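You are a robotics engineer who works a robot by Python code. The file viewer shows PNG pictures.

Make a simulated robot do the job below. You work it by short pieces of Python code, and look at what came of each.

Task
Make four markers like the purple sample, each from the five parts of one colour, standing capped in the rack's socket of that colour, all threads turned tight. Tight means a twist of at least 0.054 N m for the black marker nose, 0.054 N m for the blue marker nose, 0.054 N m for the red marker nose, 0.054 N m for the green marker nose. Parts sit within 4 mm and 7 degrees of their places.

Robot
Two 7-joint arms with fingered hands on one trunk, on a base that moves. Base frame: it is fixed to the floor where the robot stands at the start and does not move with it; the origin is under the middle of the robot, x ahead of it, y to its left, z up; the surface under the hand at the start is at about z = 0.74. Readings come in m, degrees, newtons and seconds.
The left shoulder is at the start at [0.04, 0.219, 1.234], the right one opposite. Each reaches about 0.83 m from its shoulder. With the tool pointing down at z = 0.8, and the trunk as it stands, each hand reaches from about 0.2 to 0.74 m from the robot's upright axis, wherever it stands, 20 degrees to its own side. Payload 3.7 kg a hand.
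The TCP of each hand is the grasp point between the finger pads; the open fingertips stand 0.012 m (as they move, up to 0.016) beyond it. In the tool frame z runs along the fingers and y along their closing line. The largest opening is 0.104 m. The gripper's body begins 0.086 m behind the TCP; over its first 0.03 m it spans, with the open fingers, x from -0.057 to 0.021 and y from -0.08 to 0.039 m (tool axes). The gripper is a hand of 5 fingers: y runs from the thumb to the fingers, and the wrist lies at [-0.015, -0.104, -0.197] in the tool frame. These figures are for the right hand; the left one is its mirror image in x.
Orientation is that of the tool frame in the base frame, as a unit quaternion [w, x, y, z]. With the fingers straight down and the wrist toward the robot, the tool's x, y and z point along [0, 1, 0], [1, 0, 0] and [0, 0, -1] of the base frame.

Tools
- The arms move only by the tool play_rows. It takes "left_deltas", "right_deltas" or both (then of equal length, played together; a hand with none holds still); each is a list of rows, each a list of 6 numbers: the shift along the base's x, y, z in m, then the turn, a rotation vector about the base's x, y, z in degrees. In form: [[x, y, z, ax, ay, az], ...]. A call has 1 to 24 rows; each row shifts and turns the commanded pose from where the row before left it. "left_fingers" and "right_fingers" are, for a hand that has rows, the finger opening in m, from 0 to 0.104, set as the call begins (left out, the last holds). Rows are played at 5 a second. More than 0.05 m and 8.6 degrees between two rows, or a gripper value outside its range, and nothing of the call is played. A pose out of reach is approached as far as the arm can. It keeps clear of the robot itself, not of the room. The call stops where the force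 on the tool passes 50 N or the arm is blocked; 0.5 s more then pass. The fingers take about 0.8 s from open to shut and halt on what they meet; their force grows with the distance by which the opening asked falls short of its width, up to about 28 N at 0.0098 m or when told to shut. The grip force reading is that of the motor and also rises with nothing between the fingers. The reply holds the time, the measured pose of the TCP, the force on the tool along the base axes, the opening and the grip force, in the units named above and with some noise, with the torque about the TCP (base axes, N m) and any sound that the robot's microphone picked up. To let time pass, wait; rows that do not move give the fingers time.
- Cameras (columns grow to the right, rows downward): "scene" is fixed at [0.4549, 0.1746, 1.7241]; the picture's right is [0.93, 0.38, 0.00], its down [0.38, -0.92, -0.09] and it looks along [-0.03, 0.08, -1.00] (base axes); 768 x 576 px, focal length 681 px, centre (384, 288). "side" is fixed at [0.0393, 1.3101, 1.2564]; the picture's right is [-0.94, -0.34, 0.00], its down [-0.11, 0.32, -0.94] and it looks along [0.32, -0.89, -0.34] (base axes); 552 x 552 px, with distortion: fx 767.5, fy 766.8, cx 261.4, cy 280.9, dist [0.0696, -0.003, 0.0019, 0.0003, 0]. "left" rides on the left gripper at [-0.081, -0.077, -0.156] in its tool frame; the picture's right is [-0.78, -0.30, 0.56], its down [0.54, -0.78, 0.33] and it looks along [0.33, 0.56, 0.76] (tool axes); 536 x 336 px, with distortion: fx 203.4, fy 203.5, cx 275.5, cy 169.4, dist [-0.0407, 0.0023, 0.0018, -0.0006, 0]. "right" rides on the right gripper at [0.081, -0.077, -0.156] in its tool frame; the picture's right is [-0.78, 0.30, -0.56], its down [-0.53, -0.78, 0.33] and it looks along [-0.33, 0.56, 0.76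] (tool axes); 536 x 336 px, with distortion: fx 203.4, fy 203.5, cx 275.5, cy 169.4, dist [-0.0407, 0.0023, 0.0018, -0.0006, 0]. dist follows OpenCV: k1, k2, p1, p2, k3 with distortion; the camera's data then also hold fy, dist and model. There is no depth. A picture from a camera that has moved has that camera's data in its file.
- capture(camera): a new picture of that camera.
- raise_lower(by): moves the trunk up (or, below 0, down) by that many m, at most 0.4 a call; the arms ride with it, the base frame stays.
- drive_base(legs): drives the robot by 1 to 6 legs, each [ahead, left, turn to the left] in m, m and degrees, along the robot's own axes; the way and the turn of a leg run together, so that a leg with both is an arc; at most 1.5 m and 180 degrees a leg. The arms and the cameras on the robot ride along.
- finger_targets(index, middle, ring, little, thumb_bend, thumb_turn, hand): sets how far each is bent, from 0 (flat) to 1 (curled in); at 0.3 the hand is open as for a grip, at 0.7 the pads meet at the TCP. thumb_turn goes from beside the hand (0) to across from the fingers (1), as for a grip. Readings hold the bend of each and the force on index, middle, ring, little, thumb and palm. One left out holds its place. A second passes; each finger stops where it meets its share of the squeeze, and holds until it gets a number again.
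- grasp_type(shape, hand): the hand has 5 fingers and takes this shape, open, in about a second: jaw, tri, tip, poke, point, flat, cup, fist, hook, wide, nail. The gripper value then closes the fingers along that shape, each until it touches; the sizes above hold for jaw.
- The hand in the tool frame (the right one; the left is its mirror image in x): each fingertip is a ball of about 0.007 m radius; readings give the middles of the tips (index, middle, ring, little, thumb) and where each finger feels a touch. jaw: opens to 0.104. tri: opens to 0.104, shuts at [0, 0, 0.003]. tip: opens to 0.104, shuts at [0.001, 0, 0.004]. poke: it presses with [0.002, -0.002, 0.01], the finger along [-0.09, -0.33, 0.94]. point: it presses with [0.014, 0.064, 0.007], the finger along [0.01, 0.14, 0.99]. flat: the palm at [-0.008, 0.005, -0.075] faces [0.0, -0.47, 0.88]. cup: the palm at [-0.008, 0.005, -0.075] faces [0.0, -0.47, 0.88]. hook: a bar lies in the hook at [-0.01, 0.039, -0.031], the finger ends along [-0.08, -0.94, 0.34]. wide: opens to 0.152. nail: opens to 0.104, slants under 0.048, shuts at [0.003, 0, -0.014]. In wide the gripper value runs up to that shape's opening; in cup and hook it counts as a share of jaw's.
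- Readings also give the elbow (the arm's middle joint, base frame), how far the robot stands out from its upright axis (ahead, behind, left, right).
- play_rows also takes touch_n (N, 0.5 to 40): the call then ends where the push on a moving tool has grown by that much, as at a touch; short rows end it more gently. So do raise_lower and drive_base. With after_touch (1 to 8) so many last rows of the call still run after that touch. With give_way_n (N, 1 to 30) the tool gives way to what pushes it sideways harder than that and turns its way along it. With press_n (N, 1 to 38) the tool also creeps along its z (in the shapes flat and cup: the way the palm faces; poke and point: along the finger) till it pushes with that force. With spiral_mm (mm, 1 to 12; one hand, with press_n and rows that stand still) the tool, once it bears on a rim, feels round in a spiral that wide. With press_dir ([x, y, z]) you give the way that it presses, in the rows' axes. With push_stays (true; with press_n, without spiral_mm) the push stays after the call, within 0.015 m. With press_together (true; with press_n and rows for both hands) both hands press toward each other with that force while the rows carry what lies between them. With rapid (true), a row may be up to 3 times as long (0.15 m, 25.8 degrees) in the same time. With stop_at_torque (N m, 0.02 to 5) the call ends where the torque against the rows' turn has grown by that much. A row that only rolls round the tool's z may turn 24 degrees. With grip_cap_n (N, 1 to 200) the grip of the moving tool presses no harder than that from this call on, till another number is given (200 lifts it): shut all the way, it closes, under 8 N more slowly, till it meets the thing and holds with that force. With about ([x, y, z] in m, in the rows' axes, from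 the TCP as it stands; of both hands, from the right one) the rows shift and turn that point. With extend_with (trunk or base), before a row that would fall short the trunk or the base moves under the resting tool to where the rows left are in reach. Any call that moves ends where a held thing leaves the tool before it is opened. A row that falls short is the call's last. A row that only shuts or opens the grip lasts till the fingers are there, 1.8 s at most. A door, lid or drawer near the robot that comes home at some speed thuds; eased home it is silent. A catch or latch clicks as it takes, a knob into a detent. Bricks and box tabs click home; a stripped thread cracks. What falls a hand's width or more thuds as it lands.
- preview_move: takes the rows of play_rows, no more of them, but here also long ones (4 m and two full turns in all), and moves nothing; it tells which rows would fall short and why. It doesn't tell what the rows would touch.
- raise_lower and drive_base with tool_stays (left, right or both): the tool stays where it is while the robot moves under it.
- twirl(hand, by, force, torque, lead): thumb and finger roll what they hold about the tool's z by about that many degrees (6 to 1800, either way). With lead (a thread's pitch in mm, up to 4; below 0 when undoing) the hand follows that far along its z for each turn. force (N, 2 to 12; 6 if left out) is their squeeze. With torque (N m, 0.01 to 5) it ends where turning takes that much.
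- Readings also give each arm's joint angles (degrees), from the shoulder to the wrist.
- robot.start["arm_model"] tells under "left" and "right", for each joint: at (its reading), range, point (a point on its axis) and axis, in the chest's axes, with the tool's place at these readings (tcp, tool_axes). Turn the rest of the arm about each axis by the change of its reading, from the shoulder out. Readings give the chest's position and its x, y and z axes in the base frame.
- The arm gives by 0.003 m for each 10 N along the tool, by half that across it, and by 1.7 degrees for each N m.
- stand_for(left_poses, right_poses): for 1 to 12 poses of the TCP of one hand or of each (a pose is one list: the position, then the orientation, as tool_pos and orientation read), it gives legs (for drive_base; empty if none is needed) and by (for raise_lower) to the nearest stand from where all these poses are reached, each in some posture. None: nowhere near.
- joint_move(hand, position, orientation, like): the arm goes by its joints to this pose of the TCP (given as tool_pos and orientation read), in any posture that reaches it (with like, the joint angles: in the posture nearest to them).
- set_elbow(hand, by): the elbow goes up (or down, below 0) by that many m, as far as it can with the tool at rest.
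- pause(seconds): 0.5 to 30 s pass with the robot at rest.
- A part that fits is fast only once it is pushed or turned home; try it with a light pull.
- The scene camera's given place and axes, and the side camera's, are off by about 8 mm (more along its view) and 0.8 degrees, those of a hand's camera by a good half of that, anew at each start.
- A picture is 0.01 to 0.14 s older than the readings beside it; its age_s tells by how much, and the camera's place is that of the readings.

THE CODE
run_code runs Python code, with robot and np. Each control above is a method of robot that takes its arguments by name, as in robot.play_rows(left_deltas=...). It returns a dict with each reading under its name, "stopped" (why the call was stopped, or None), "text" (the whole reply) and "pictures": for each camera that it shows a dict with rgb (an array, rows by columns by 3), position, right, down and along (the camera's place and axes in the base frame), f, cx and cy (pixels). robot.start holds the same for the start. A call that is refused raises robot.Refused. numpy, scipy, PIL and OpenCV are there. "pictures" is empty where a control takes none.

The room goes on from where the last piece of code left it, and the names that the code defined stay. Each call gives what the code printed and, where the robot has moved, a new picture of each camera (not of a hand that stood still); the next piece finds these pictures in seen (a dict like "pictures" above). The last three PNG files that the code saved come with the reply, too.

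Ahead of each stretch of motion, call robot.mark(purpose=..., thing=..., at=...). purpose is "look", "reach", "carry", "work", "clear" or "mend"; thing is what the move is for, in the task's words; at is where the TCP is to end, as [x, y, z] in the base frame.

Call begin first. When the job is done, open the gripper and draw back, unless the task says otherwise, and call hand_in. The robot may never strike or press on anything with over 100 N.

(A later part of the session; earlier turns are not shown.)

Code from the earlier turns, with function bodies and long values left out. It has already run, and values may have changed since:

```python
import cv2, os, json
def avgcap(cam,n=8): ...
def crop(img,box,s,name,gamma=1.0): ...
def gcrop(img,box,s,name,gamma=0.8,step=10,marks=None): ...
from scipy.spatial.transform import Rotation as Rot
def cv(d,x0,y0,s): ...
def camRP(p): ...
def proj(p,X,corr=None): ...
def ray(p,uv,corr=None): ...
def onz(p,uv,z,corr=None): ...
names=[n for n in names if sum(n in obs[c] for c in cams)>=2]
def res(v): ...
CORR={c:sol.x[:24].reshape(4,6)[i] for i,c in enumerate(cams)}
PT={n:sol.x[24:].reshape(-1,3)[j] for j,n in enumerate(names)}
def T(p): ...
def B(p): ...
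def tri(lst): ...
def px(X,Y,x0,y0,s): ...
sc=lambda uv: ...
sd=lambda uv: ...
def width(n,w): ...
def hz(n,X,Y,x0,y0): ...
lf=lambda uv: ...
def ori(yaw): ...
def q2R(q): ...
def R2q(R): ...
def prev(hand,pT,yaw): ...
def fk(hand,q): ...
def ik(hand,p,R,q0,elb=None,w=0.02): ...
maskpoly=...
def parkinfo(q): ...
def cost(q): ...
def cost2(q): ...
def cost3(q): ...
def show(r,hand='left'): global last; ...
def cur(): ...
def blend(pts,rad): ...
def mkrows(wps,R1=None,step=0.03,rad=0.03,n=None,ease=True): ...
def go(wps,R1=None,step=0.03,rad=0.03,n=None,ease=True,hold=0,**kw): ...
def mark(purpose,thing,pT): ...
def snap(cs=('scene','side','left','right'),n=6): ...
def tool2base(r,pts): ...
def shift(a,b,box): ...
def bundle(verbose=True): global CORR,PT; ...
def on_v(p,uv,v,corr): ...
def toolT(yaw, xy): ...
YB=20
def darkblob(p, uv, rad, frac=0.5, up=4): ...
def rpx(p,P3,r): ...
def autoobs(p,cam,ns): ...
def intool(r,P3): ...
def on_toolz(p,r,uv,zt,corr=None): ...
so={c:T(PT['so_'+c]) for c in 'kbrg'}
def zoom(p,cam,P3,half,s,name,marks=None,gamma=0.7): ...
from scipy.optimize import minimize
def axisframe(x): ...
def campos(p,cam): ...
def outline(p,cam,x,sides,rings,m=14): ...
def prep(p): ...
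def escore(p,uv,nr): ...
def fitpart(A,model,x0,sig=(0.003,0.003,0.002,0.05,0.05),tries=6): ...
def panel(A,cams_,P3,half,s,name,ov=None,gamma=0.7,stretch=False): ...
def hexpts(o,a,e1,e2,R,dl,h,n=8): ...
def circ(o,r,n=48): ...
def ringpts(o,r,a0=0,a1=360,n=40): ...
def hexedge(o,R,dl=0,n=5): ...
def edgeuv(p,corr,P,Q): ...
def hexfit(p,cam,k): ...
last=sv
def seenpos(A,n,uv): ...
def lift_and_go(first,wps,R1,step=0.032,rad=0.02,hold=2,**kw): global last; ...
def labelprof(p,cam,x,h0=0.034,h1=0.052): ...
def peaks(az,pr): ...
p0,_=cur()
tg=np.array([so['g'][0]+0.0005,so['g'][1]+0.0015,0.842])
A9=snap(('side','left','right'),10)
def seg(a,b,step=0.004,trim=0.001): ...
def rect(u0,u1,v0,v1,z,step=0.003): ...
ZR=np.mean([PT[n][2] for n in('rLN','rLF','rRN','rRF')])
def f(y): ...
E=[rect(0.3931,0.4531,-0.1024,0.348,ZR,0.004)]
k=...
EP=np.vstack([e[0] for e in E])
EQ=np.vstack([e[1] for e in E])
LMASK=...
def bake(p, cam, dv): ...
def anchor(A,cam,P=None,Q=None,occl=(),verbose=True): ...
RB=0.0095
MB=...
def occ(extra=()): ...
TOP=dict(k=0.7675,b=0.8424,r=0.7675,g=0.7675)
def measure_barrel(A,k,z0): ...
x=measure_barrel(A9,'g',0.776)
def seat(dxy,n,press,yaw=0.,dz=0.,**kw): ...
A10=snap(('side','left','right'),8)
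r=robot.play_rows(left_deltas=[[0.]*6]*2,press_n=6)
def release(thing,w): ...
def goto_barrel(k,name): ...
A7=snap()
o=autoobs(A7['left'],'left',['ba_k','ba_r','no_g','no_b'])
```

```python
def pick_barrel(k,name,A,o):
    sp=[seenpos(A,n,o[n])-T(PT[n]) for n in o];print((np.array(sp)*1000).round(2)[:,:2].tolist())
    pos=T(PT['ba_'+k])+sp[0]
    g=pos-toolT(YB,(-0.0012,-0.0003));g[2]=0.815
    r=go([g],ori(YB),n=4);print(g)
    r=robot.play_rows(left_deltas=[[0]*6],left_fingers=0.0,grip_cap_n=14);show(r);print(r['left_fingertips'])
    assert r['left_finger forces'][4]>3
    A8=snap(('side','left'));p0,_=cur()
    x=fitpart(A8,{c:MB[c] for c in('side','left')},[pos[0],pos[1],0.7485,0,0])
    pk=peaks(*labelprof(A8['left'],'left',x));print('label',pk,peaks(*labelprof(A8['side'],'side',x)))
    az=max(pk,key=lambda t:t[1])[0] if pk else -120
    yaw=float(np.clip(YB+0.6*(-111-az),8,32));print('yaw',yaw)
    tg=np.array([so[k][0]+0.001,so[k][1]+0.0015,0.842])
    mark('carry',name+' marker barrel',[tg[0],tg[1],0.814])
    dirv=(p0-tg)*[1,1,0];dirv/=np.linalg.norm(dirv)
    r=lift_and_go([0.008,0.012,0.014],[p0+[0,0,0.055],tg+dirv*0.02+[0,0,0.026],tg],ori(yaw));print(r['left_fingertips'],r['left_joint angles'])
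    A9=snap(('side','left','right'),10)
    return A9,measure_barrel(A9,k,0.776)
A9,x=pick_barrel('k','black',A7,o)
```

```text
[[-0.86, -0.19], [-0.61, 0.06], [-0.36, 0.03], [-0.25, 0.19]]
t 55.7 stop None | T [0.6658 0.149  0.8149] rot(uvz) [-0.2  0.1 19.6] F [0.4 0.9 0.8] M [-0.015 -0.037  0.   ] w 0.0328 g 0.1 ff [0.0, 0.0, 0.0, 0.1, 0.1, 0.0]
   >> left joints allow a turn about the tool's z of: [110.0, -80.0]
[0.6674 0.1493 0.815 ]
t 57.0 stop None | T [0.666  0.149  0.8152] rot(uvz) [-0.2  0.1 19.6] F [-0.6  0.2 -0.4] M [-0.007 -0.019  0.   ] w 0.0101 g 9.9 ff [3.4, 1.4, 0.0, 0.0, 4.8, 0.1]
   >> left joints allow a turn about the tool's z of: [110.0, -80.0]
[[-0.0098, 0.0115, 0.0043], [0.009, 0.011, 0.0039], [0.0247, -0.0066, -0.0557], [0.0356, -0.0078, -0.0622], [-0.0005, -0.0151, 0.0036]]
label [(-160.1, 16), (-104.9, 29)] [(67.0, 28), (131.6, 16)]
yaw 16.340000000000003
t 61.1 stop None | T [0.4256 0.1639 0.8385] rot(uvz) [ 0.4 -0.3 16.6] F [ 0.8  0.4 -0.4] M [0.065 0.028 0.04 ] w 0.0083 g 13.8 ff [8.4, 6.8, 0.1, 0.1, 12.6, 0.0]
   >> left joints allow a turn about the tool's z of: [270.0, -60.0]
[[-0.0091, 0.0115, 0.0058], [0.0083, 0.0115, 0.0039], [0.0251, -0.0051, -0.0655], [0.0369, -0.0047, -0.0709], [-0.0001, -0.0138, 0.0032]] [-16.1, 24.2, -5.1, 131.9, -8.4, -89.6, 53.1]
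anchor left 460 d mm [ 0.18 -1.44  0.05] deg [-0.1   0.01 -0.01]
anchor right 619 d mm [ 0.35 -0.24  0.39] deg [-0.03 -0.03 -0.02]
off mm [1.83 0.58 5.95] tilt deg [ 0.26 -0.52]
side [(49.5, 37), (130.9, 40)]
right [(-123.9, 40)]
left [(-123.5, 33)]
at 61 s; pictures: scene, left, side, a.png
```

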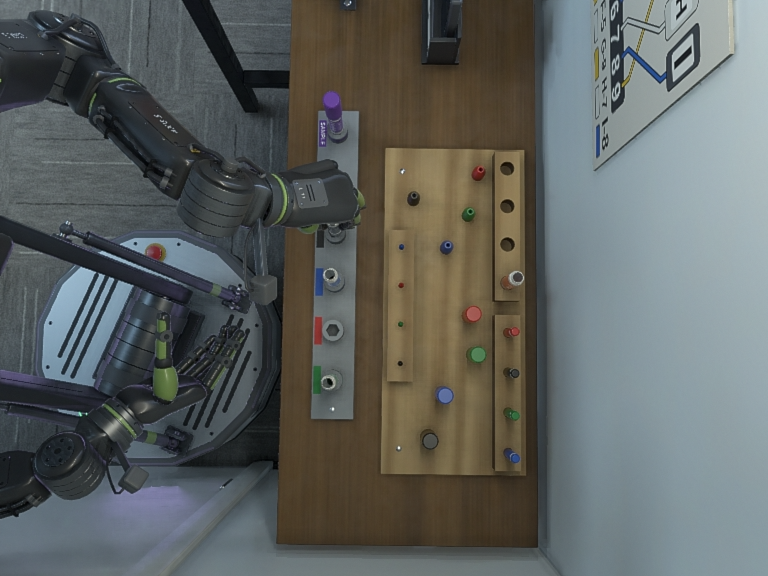

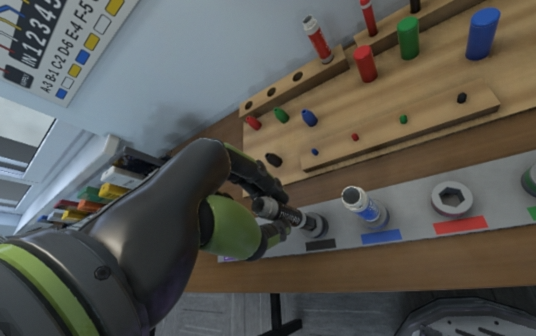

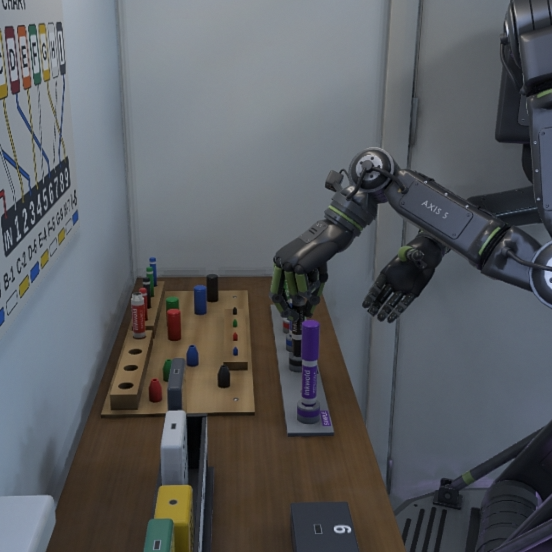

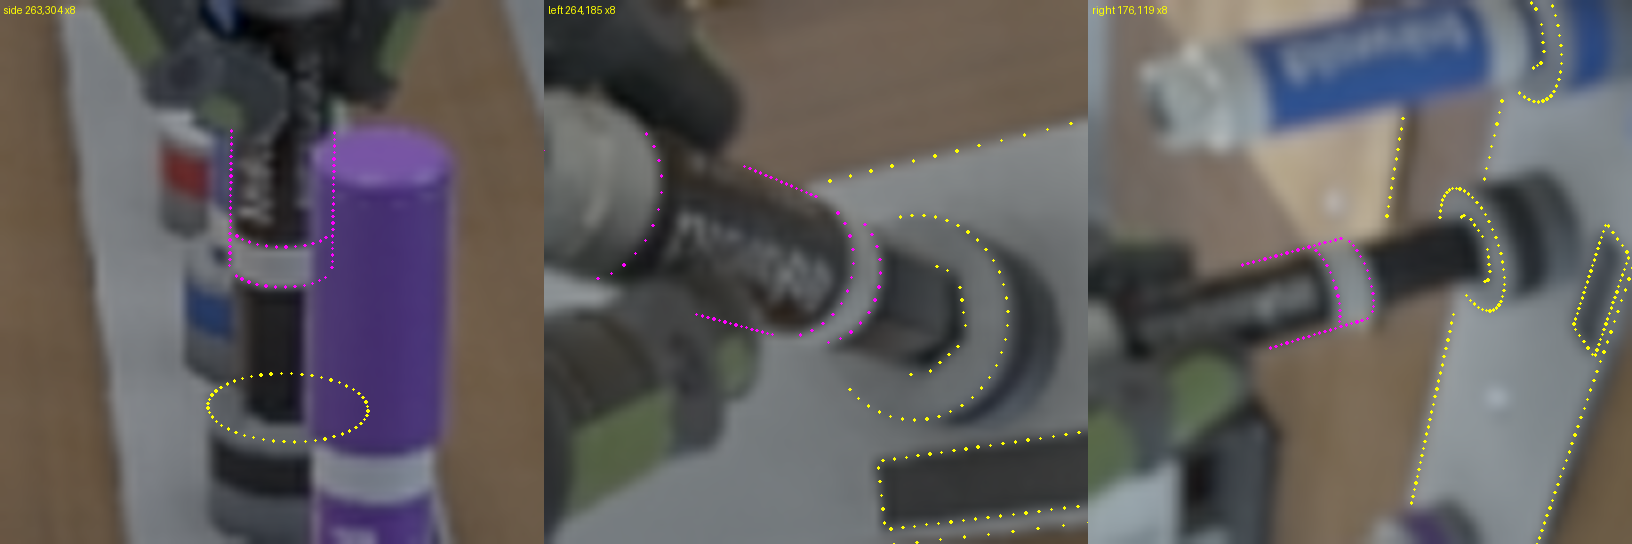

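```python
def lower(dxy,yaw,z1,touch,n=6,pre=2,**kw):
    p0,_=cur();d=[float(v) for v in B([dxy[0]/pre,dxy[1]/pre,-0.0005])]
    dz=(z1-p0[2]+0.0005*pre)/n
    rows=[d+[0,0,float(yaw/pre)]]*pre+[[0,0,float(dz),0,0,0]]*n
    r=robot.play_rows(left_deltas=rows,touch_n=touch,**kw);show(r);print(r['left_fingertips']);return r
r=lower(so['k'][:2]-x[:2],12.5,0.809,5)
A10=snap(('side','left','right'),8)
panel(A10,['side','left','right'],PT['so_k']+[0,0,0.02],34,8,'a.png')
```

```text
t 63.5 stop stopped in row 8 (left hand): the force on the tool changed by as much as was asked; the commanded pose now lies on the row's line, as far along as the tool got | T [0.4225 0.1639 0.8141] rot(uvz) [ 0.2 -0.3 28.8] F [-0.2  1.2  0.8] M [0.035 0.008 0.01 ] w 0.0078 g 13.7 ff [8.6, 7.2, 0.0, 0.0, 12.9, 0.0]
   >> left joints allow a turn about the tool's z of: [280.0, -60.0]
   >> stopped in row 8 (left hand): the force on the tool changed by as much as was asked; the commanded pose now lies on the row's line, as far along as the tool got
[[-0.0085, 0.0115, 0.0039], [0.0083, 0.0115, 0.0039], [0.0251, -0.0051, -0.0655], [0.0369, -0.0047, -0.0709], [-0.0001, -0.0138, 0.0032]]
at 64 s; pictures: scene, left, side, a.png
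```

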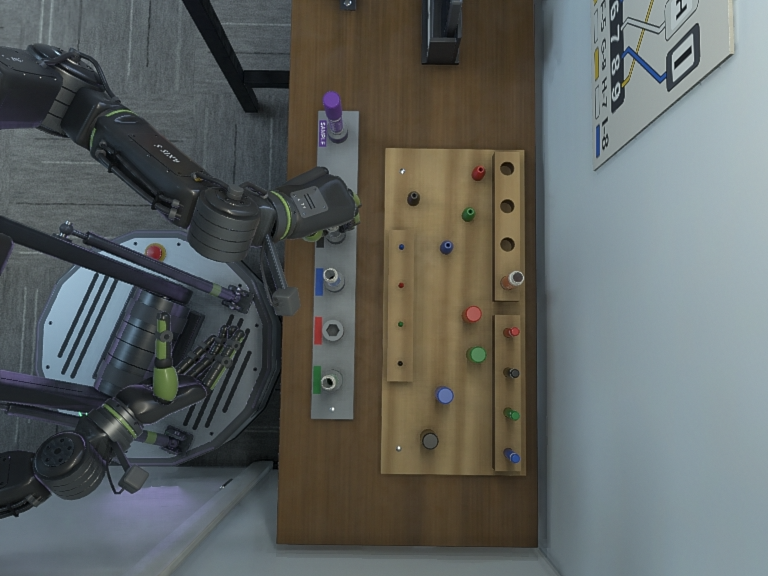

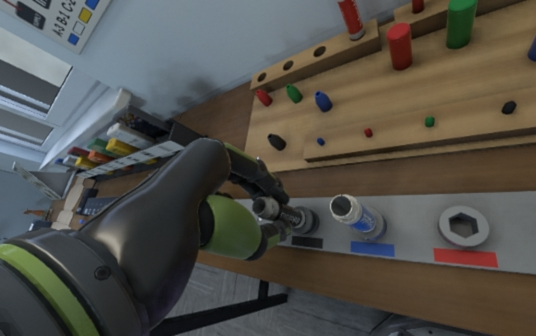

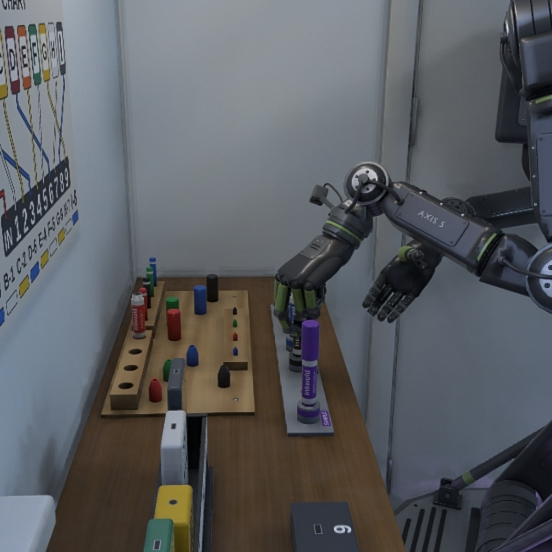

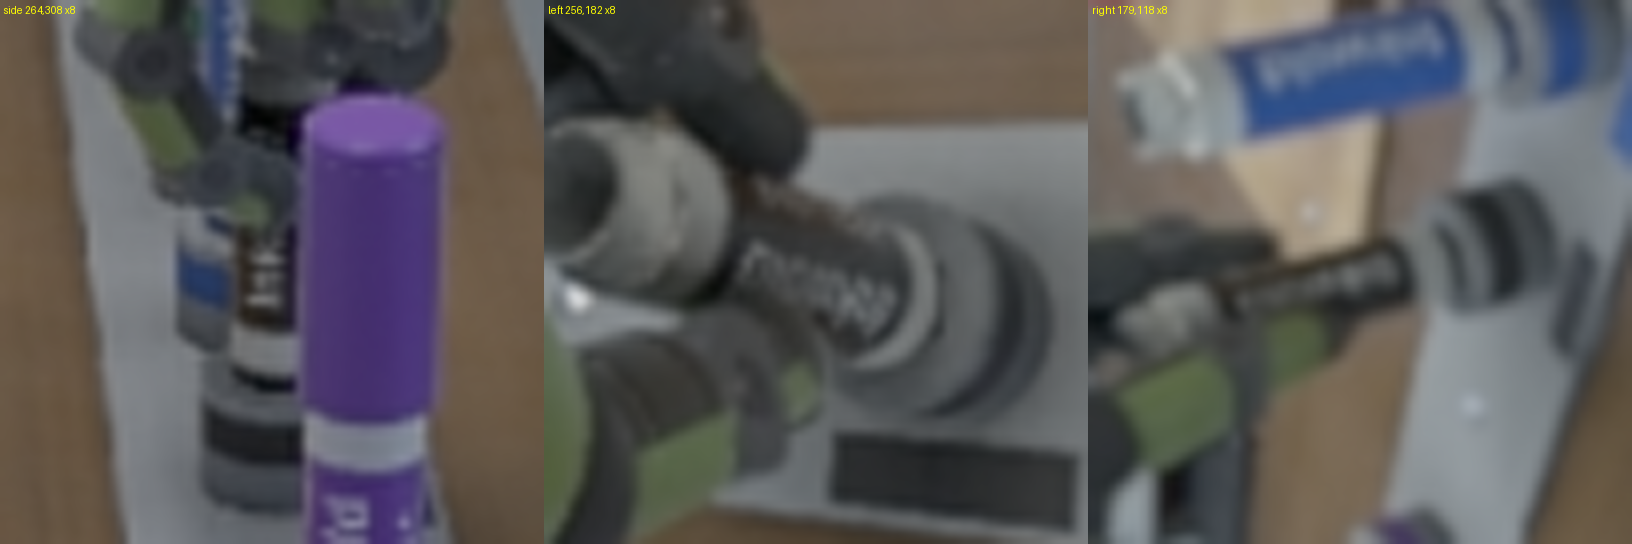

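```python
TOP['k']=0.8424
release('black marker barrel',0.034)
goto_barrel('r','red')
A7=snap()
o=autoobs(A7['left'],'left',['ba_r','no_b'])
sp=[seenpos(A7,n,o[n])-T(PT[n]) for n in o];print((np.array(sp)*1000).round(2)[:,:2].tolist())
pos=T(PT['ba_r'])+sp[0];assert np.abs(sp[0]).max()<0.002
g=pos-toolT(YB,(-0.0008,-0.0003));g[2]=0.818
r=go([g],ori(YB),n=4);print(g)
r=robot.play_rows(left_deltas=[[0]*6],left_fingers=0.0,grip_cap_n=14);show(r);print(r['left_fingertips'])
assert r['left_finger forces'][4]>3
p0,_=cur();k='r'
tg=np.array([so[k][0]+0.0005,so[k][1]+0.0015,0.846])
mark('carry','red marker barrel',[tg[0],tg[1],0.817])
dirv=(p0-tg)*[1,1,0];dirv/=np.linalg.norm(dirv)
r=lift_and_go([0.008,0.012,0.014],[p0+[0,0,0.055],tg+dirv*0.02+[0,0,0.026],tg],ori(26));print(r['left_fingertips'],r['left_joint angles'])
A9=snap(('side','left','right'),10)
x=measure_barrel(A9,k,0.776)
```

```text
t 65.0 stop None | T [0.4227 0.1635 0.814 ] rot(uvz) [ 0.1 -0.4 28.6] F [ 0.2 -0.5  0.5] M [0.007 0.019 0.03 ] w 0.0339 g 0.2 ff [0.0, 0.1, 0.0, 0.1, 0.0, 0.0]
   >> left joints allow a turn about the tool's z of: [280.0, -60.0]
t 68.9 stop None | T [0.6678 0.0944 0.845 ] rot(uvz) [ 0.1  0.2 20.5] F [0.2 0.5 0.3] M [ 0.    0.   -0.02] w 0.0339 g 0.1 ff [0.0, 0.1, 0.0, 0.0, 0.0, 0.0]
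   >> left joints allow a turn about the tool's z of: [110.0, -70.0]
[0.6681 0.0947 0.815 ]
ba_r pred [278.7 212.1] d [-0.49  0.37] dia mm [10.7 12.9]
no_b pred [273.4 299.5] d [-0.57  0.11] dia mm [4.4 6.1]
[[-0.28, 0.56], [-0.18, 0.81]]
t 70.0 stop None | T [0.6697 0.0971 0.8187] rot(uvz) [ 0.2  0.1 19.9] F [-0.3  0.3  0.3] M [ 0.026 -0.043  0.02 ] w 0.0339 g 0.0 ff [0.1, 0.1, 0.0, 0.0, 0.0, 0.0]
   >> left joints allow a turn about the tool's z of: [110.0, -70.0]
[0.6681 0.0946 0.818 ]
t 71.3 stop None | T [0.6696 0.0969 0.819 ] rot(uvz) [ 0.   0.2 19.9] F [0.  0.3 1. ] M [-0.017 -0.015  0.02 ] w 0.0137 g 5.3 ff [0.1, 0.7, 0.0, 0.0, 0.7, 0.0]
   >> left joints allow a turn about the tool's z of: [110.0, -70.0]
[[-0.0096, 0.0139, 0.0033], [0.0084, 0.01, 0.0036], [0.0255, -0.0069, -0.0554], [0.0363, -0.0079, -0.0624], [-0.0002, -0.0157, 0.0028]]
Traceback (most recent call last):
  File "code44", line 12, in <module>
    assert r['left_finger forces'][4]>3
           ^^^^^^^^^^^^^^^^^^^^^^^^^^^^
AssertionError
at 71 s; pictures: scene, left, side
```

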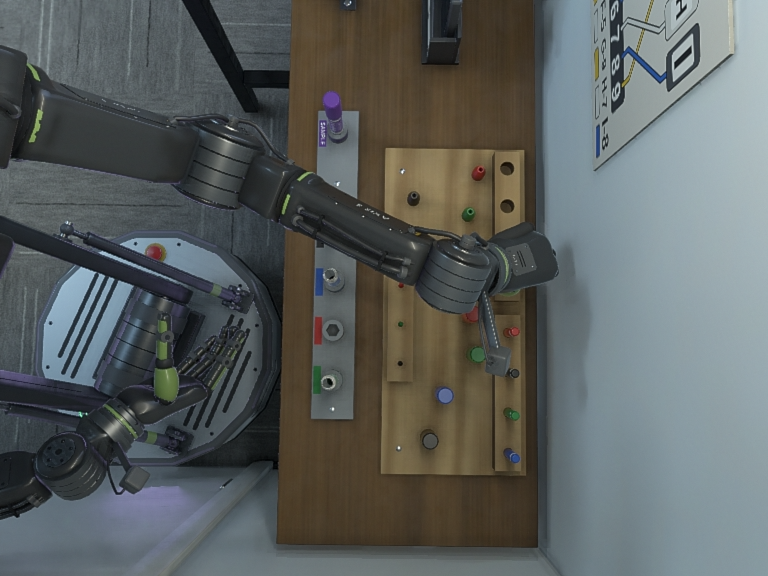

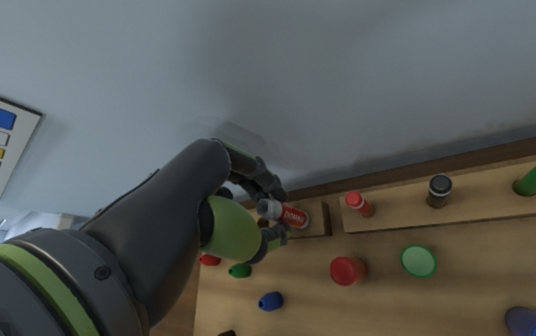

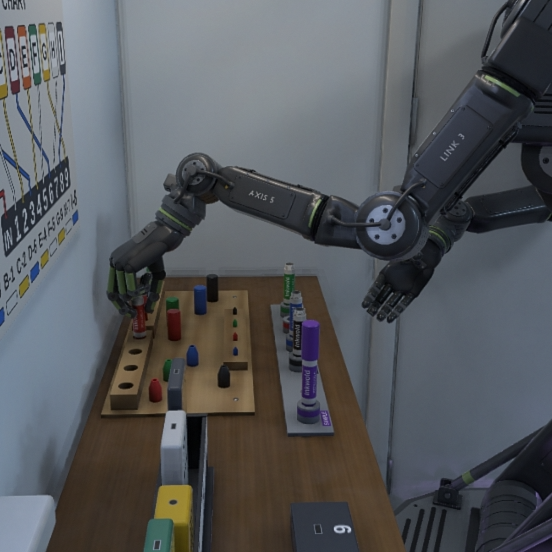

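```python
r=robot.play_rows(left_deltas=[[float(v) for v in B([-0.001,-0.0017,0])]+[0,0,0],[0.]*6]);show(r);print(r['left_fingertips'])
A8=snap(('side','left'))
panel(A8,['side','left'],PT['ba_r']-[0,0,0.03],36,8,'a.png')
```

```text
t 72.2 stop None | T [0.6682 0.094  0.818 ] rot(uvz) [ 0.1  0.1 19.9] F [ 0.4 -0.7  1.2] M [ 0.013 -0.048  0.   ] w 0.0098 g 11.9 ff [6.6, 3.4, 0.0, 0.0, 8.7, 0.0]
   >> left joints allow a turn about the tool's z of: [110.0, -70.0]
[[-0.0096, 0.0139, 0.0033], [0.0093, 0.0079, 0.0028], [0.0256, -0.0063, -0.0625], [0.0359, -0.0072, -0.0681], [0.0011, -0.0124, 0.0024]]
at 72 s; pictures: scene, left, side, a.png
```

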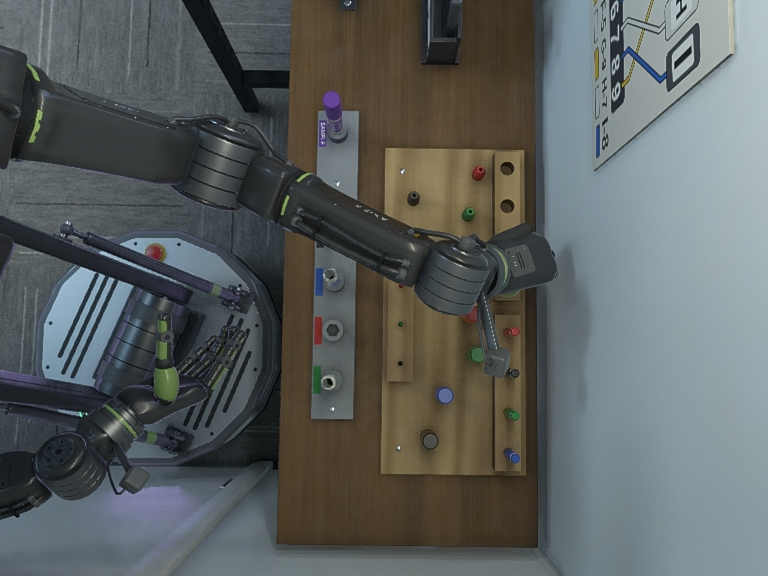

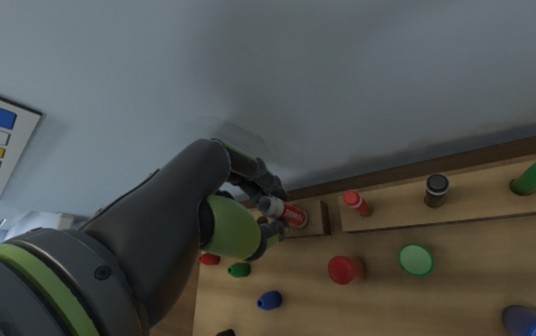

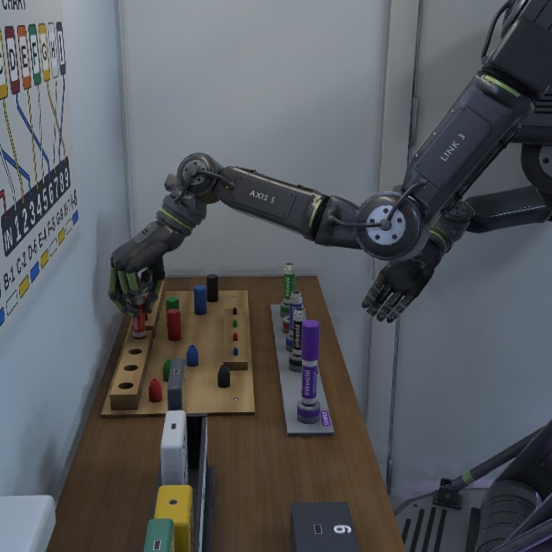

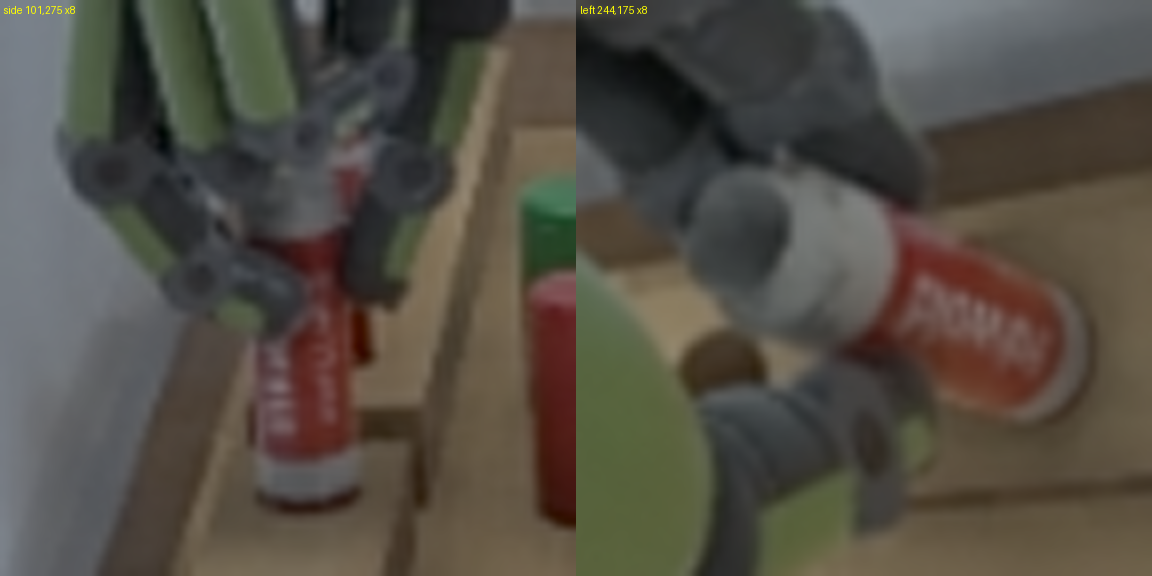

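```python
p0,_=cur();k='r'
tg=np.array([so[k][0]+0.0,so[k][1]+0.0025,0.846])
mark('carry','red marker barrel',[tg[0],tg[1],0.817])
dirv=(p0-tg)*[1,1,0];dirv/=np.linalg.norm(dirv)
r=lift_and_go([0.008,0.012,0.014],[p0+[0,0,0.055],tg+dirv*0.02+[0,0,0.026],tg],ori(22));print(r['left_fingertips'],r['left_joint angles'])
A9=snap(('side','left','right'),10)
x=measure_barrel(A9,k,0.776)
```

```text
t 76.2 stop None | T [0.4235 0.0253 0.8477] rot(uvz) [-0.2  0.  22. ] F [-0.6  0.1  0.1] M [0.004 0.009 0.   ] w 0.0091 g 14.6 ff [9.7, 3.1, 0.1, 0.1, 11.8, 0.1]
   >> left joints allow a turn about the tool's z of: [290.0, -30.0]
[[-0.0087, 0.0146, 0.0042], [0.0093, 0.0079, 0.0028], [0.0249, -0.0035, -0.0644], [0.037, -0.0063, -0.0704], [0.001, -0.012, 0.003]] [2.3, 7.8, -26.9, 121.0, -27.6, -104.6, 60.8]
anchor left 326 d mm [ 0.38 -0.97  0.01] deg [-0.09 -0.03  0.03]
anchor right 590 d mm [0.95 0.14 0.34] deg [ 0.   -0.04 -0.03]
off mm [-1.47 -1.33 10.35] tilt deg [ 1.91 -1.31]
side [(77.7, 59), (126.1, 34)]
right [(-106.8, 42)]
left [(-105.8, 52)]
at 76 s; pictures: scene, left, side, a.png
```

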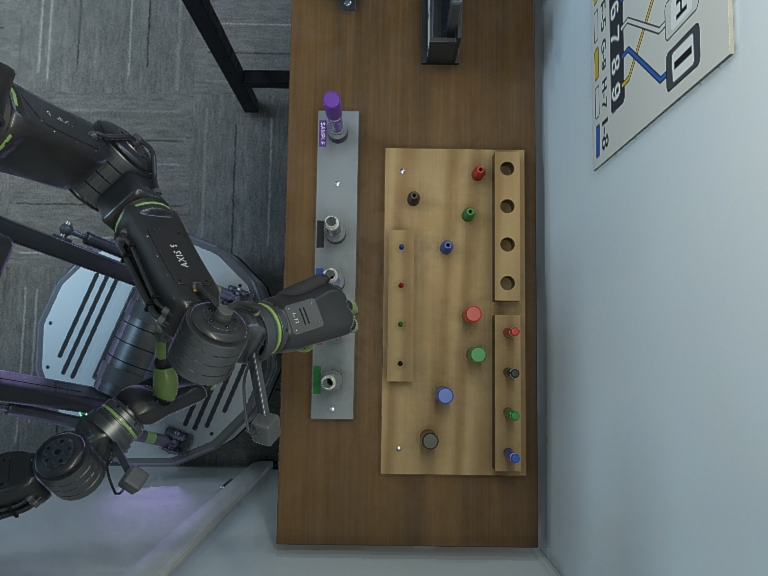

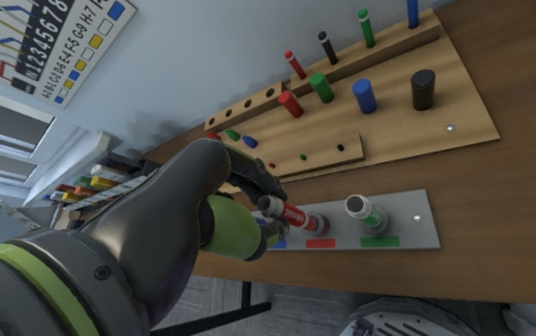

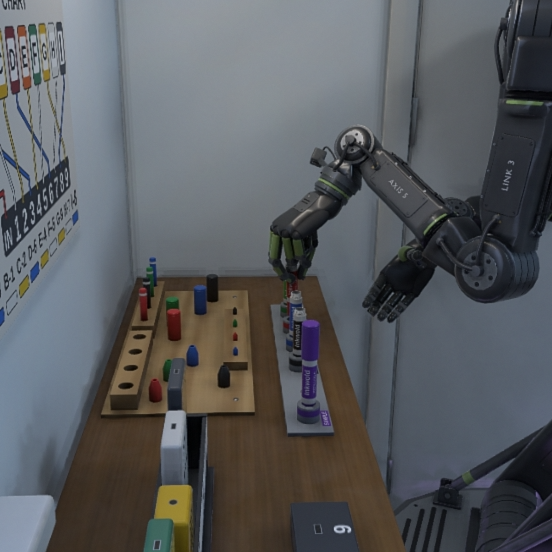

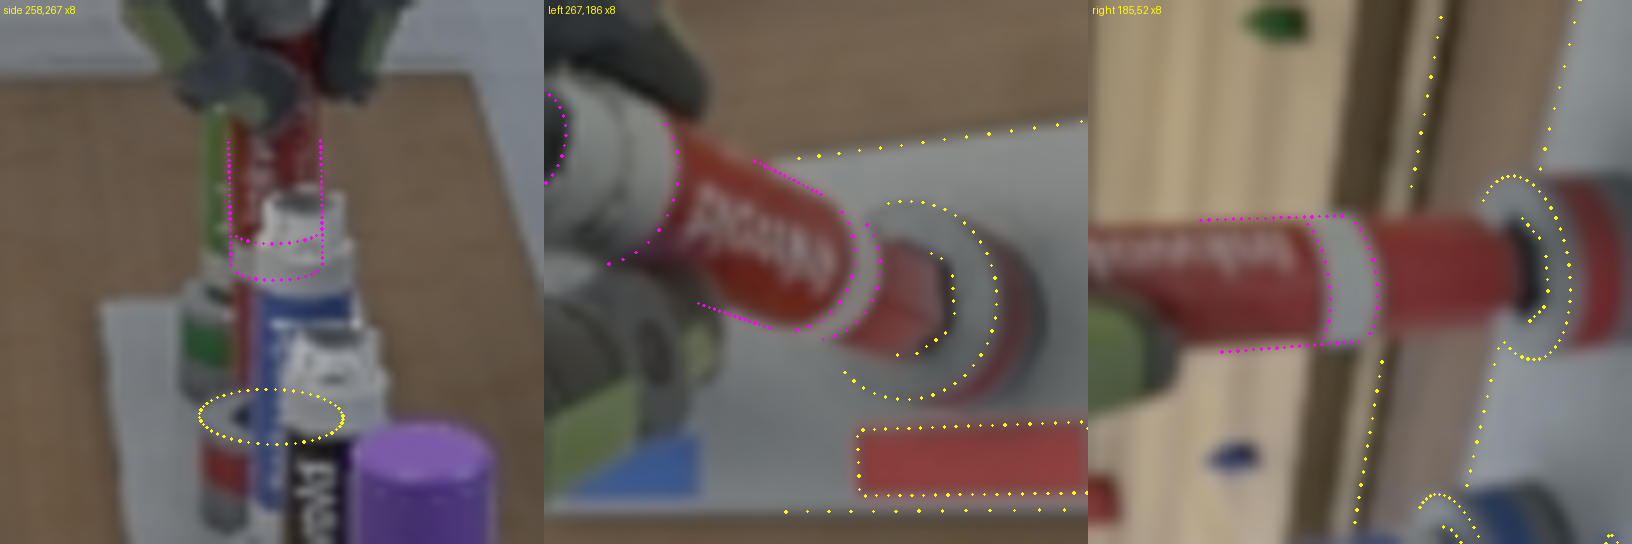

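```python
def corr_rows(x,target,yaw=0.,tilt=True,pre=2,gain=1.0,dz=-0.0005,ttilt=(0,0)):
    p0,_=cur()
    rv=np.array([(x[4]-ttilt[1]),-(x[3]-ttilt[0]),0.])*(1.0 if tilt else 0)+[0,0,np.radians(yaw)]
    arm=p0-x[:3];d=np.array([target[0]-x[0],target[1]-x[1],0])*gain+Rot.from_rotvec(rv).apply(arm)-arm
    d[2]+=dz*pre
    return [[float(v) for v in list(B(d/pre))+list(np.degrees(B(rv/pre)))]]*pre
def lower2(rows,z1,touch,n=6,**kw):
    p0,_=cur();dz=(z1-p0[2]-sum(r_[2] for r_ in rows))/n
    r=robot.play_rows(left_deltas=rows+[[0,0,float(dz),0,0,0]]*n,touch_n=touch,**kw);show(r);print(r['left_fingertips']);return r
rows=corr_rows(x,so['r'],yaw=-5,gain=0.85);print(rows)
r=lower2(rows,0.812,5)
A10=snap(('side','left','right'),8)
panel(A10,['side','left','right'],PT['so_r']+[0,0,0.02],34,8,'a.png')
```

```text
[[-0.0008036475905464114, 0.0011079079723724044, -0.0005378059470929684, -0.257177034987567, -1.1316115057704812, -2.5], [-0.0008036475905464114, 0.0011079079723724044, -0.0005378059470929684, -0.257177034987567, -1.1316115057704812, -2.5]]
t 78.7 stop stopped in row 8 (left hand): the force on the tool changed by as much as was asked; the commanded pose now lies on the row's line, as far along as the tool got | T [0.4207 0.0279 0.8185] rot(uvz) [-1.8 -1.9 17. ] F [-0.1 -1.6  0.6] M [-0.019  0.007  0.01 ] w 0.0091 g 14.0 ff [10.4, 2.2, 0.0, 0.0, 12.2, 0.1]
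   >> left joints allow a turn about the tool's z of: [290.0, -50.0]
   >> stopped in row 8 (left hand): the force on the tool changed by as much as was asked; the commanded pose now lies on the row's line, as far along as the tool got
[[-0.009, 0.0124, 0.004], [0.0093, 0.0079, 0.0028], [0.0249, -0.0035, -0.0644], [0.037, -0.0063, -0.0704], [0.001, -0.012, 0.003]]
at 79 s; pictures: scene, left, side, a.png
```

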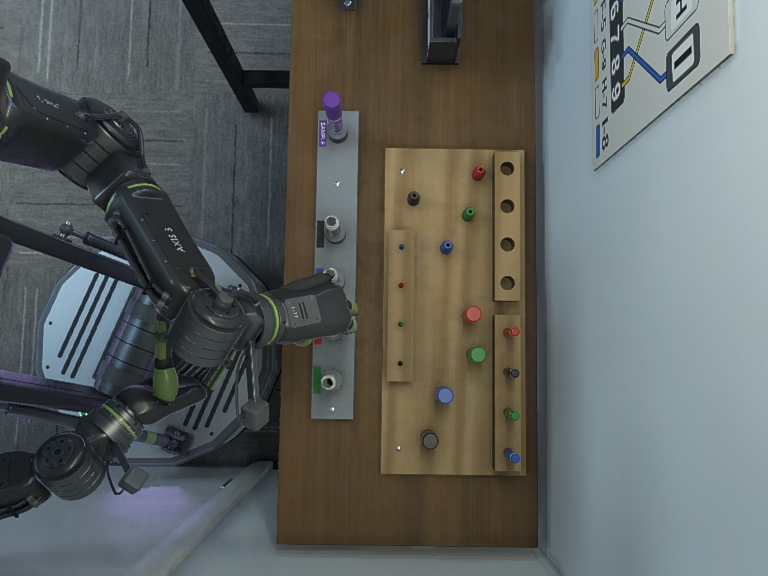

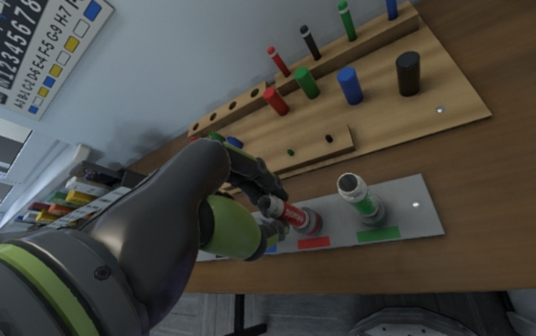

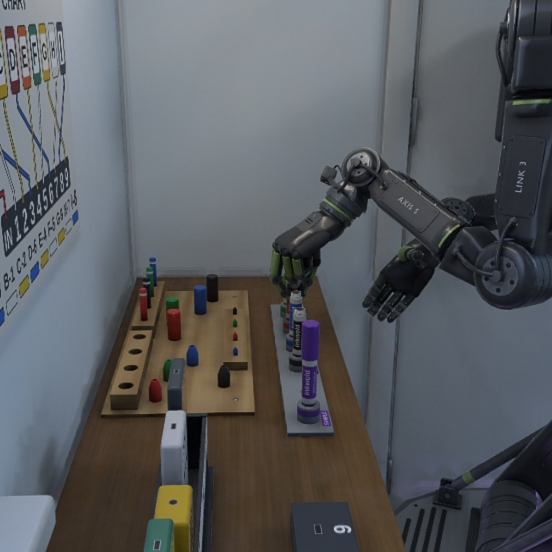

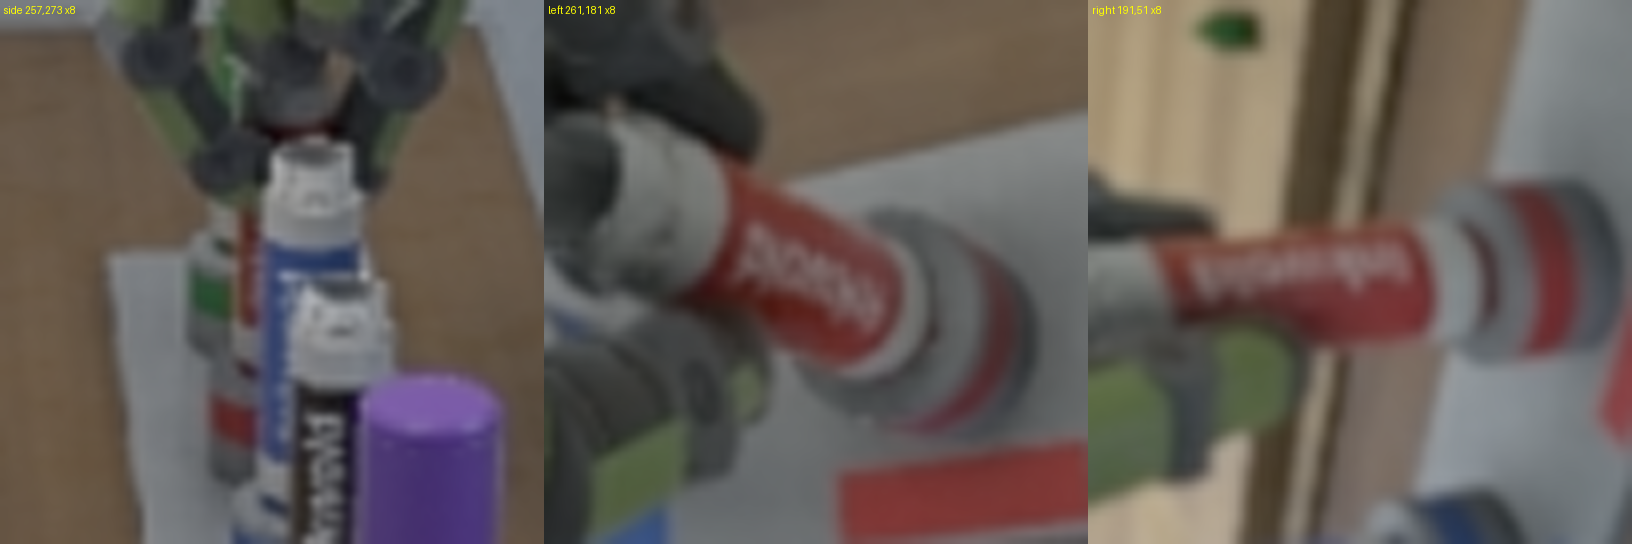

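```python
TOP['r']=0.8424
release('red marker barrel',0.034)
CN=dict(k='black',b='blue',r='red',g='green')
def goto_core(k,yaw,first=(0.012,0.02),zt=0.876,**kw):
    g=T(PT['co_'+k]);g[2]=0.8195;p0,_=cur()
    mark('reach',CN[k]+' marker ink core',g)
    r=lift_and_go(list(first),[[p0[0],p0[1],max(zt,p0[2]+sum(first)+0.004)],[g[0]-0.004,g[1],0.868],[g[0],g[1],0.840]],ori(yaw),rad=0.018,**kw);print(g,r['left_joint angles'])
goto_core('r',18)
A7=snap()
allp=np.array([PT[n] for n in names])
panel(A7,['left'],PT['co_r']*0.7+PT['co_k']*0.3,70,8,'a.png',{'left':[((255,0,255),proj(A7['left'],allp,CORR['left']))]})
panel(A7,['scene','side','right'],PT['so_r']*0.5+PT['so_b']*0.5+[0,0,0.05],95,3,'b.png')
```

```text
t 80.2 stop None | T [0.4227 0.0277 0.8161] rot(uvz) [-1.8 -1.9 17. ] F [ 0.3 -0.3  0.5] M [-0.017 -0.015  0.01 ] w 0.0345 g 0.0 ff [0.0, 0.0, 0.0, 0.1, 0.0, 0.0]
   >> left joints allow a turn about the tool's z of: [290.0, -50.0]
t 84.3 stop None | T [0.6698 0.0233 0.8418] rot(uvz) [ 0.3  0.2 18.2] F [ 0.2  0.2 -0.4] M [ 0.017  0.015 -0.01 ] w 0.0345 g 0.1 ff [0.0, 0.1, 0.0, 0.1, 0.0, 0.0]
   >> left joints allow a turn about the tool's z of: [110.0, -60.0]
[0.6687 0.0227 0.8195] [37.0, 13.2, -22.0, 71.0, -6.5, -80.9, 55.0]
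at 84 s; pictures: scene, left, side, a.png, b.png
```

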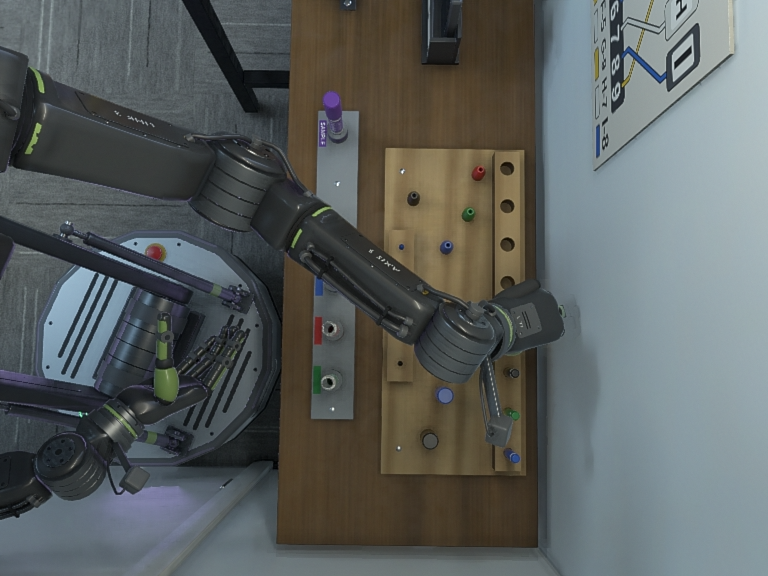

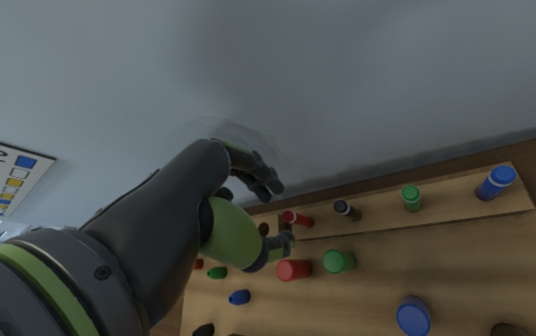

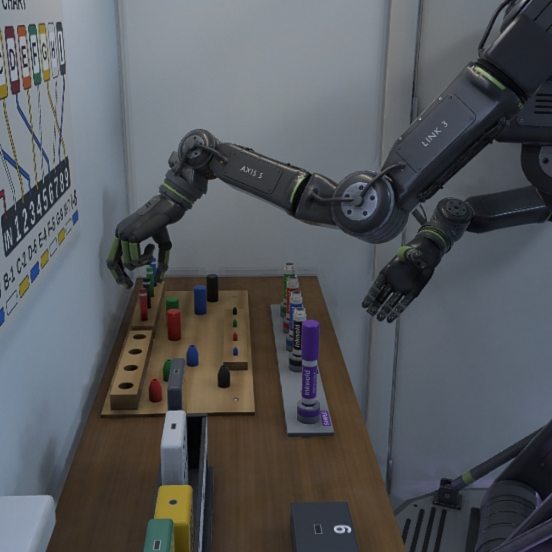

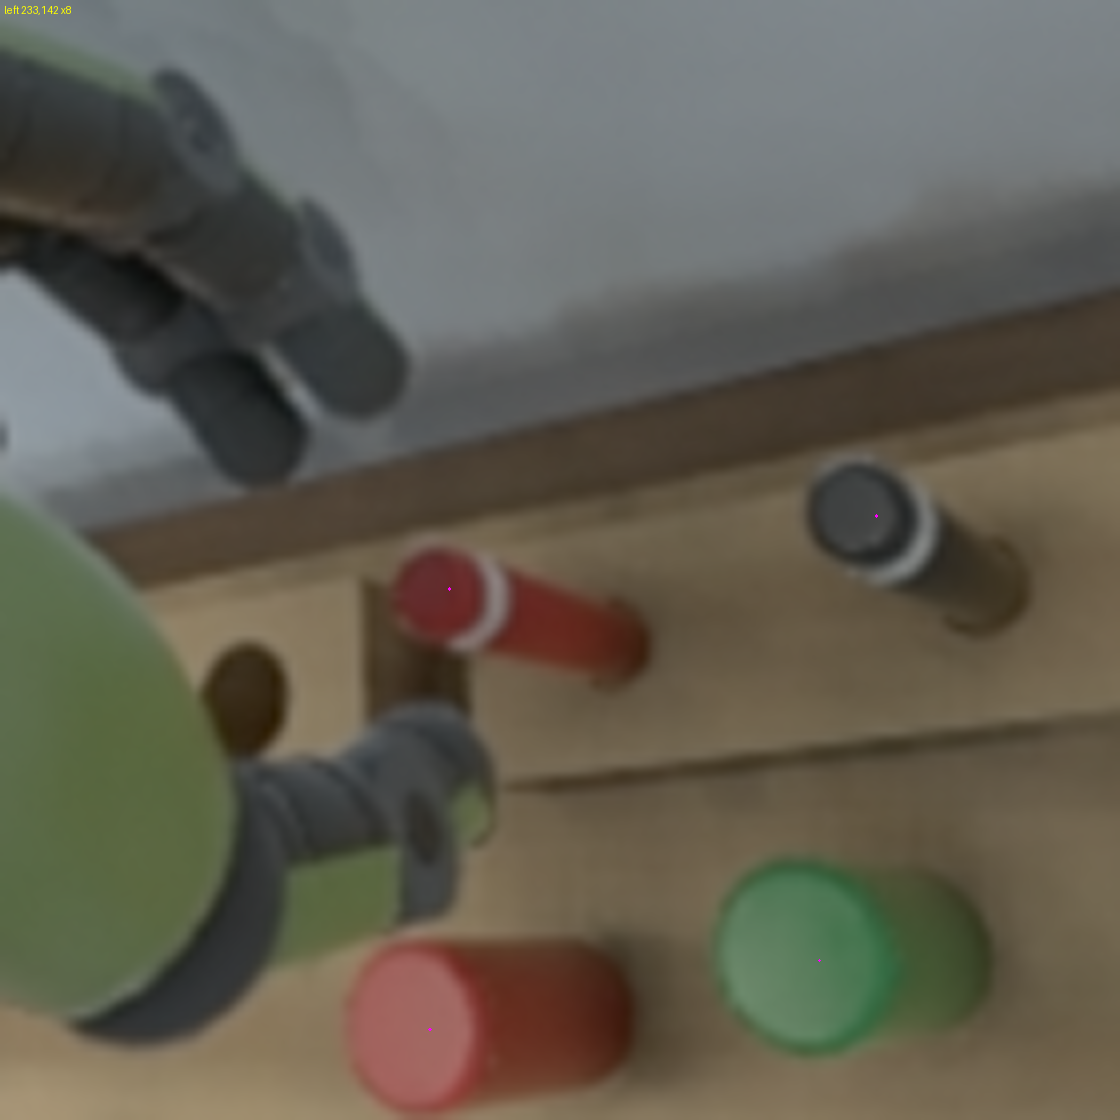

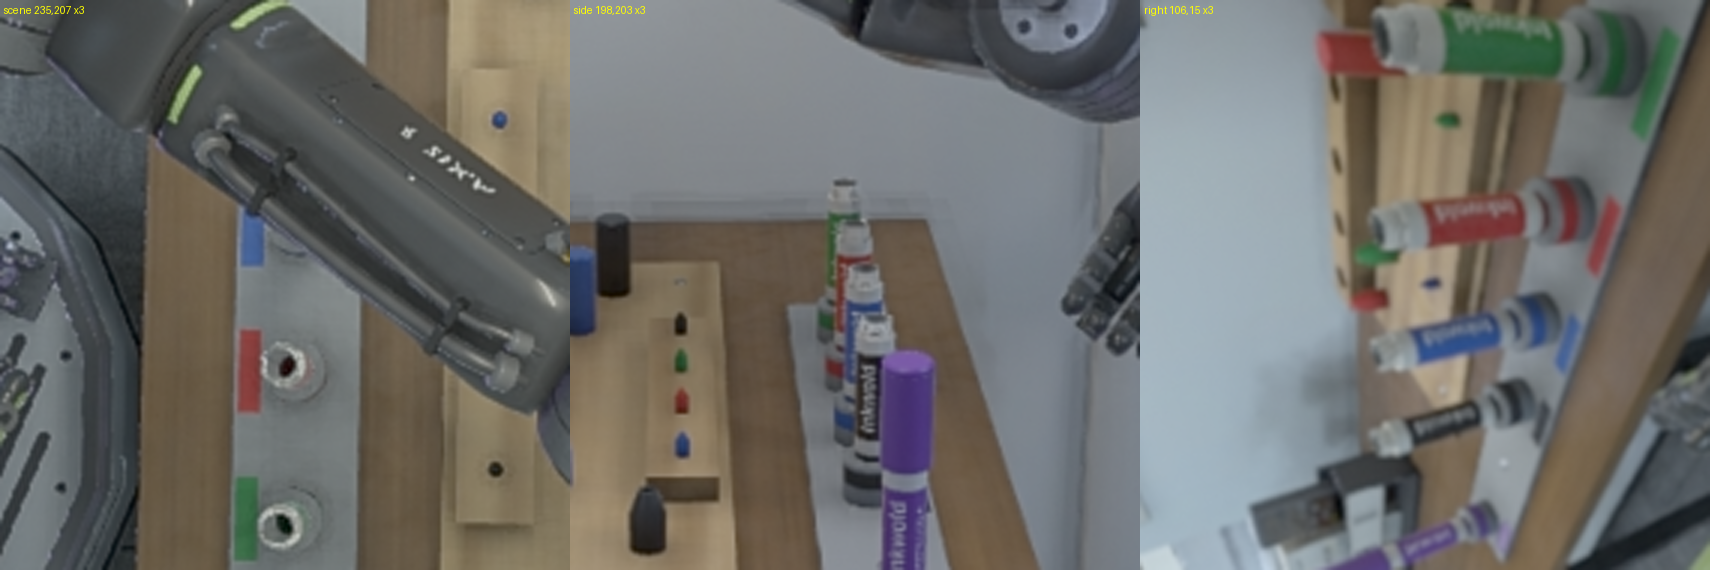

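```python
print('elbow',T(last['left_elbow']))
def coremodel(r=0.0057,b0=-0.006,b1=-0.0095,lo=-0.048):
    return ([(lo,r,-0.011,r)],[(b0,r,-65,65),(b1,r,-65,65),(-0.0008,r,100,260)])
def f(y):
    s=0
    for i,k in enumerate('rkgb'):
        x=[*(T(PT['co_'+k])[:2]+y[3+2*i:5+2*i]*1e-3),PT['co_'+k][2],0,0]
        s-=escore(A7['left'],*outline(A7['left'],'left',x,*coremodel(y[0]*1e-3,y[1]*1e-3,y[2]*1e-3)))
    return s
y0=np.array([5.7,-6,-9.5]+[-0.5,1.2]*4);s=minimize(f,y0,method='Powell',options=dict(direc=np.eye(11)*0.3,xtol=1e-2));print(s.x.round(2))
y=s.x
ov={'left':[((255,0,255),outline(A7['left'],'left',[*(T(PT['co_'+k])[:2]+y[3+2*i:5+2*i]*1e-3),PT['co_'+k][2],0,0],*coremodel(y[0]*1e-3,y[1]*1e-3,y[2]*1e-3))[0]) for i,k in enumerate('rkgb')]}
panel(A7,['left'],PT['co_k'],80,7,'a.png',ov)
```

```text
elbow [0.3305 0.1743 0.9983]
[  5.67 -11.69 -11.7    0.48   3.31   0.81   2.28   0.53   1.75   0.93   1.19]
at 84 s; pictures: a.png
```

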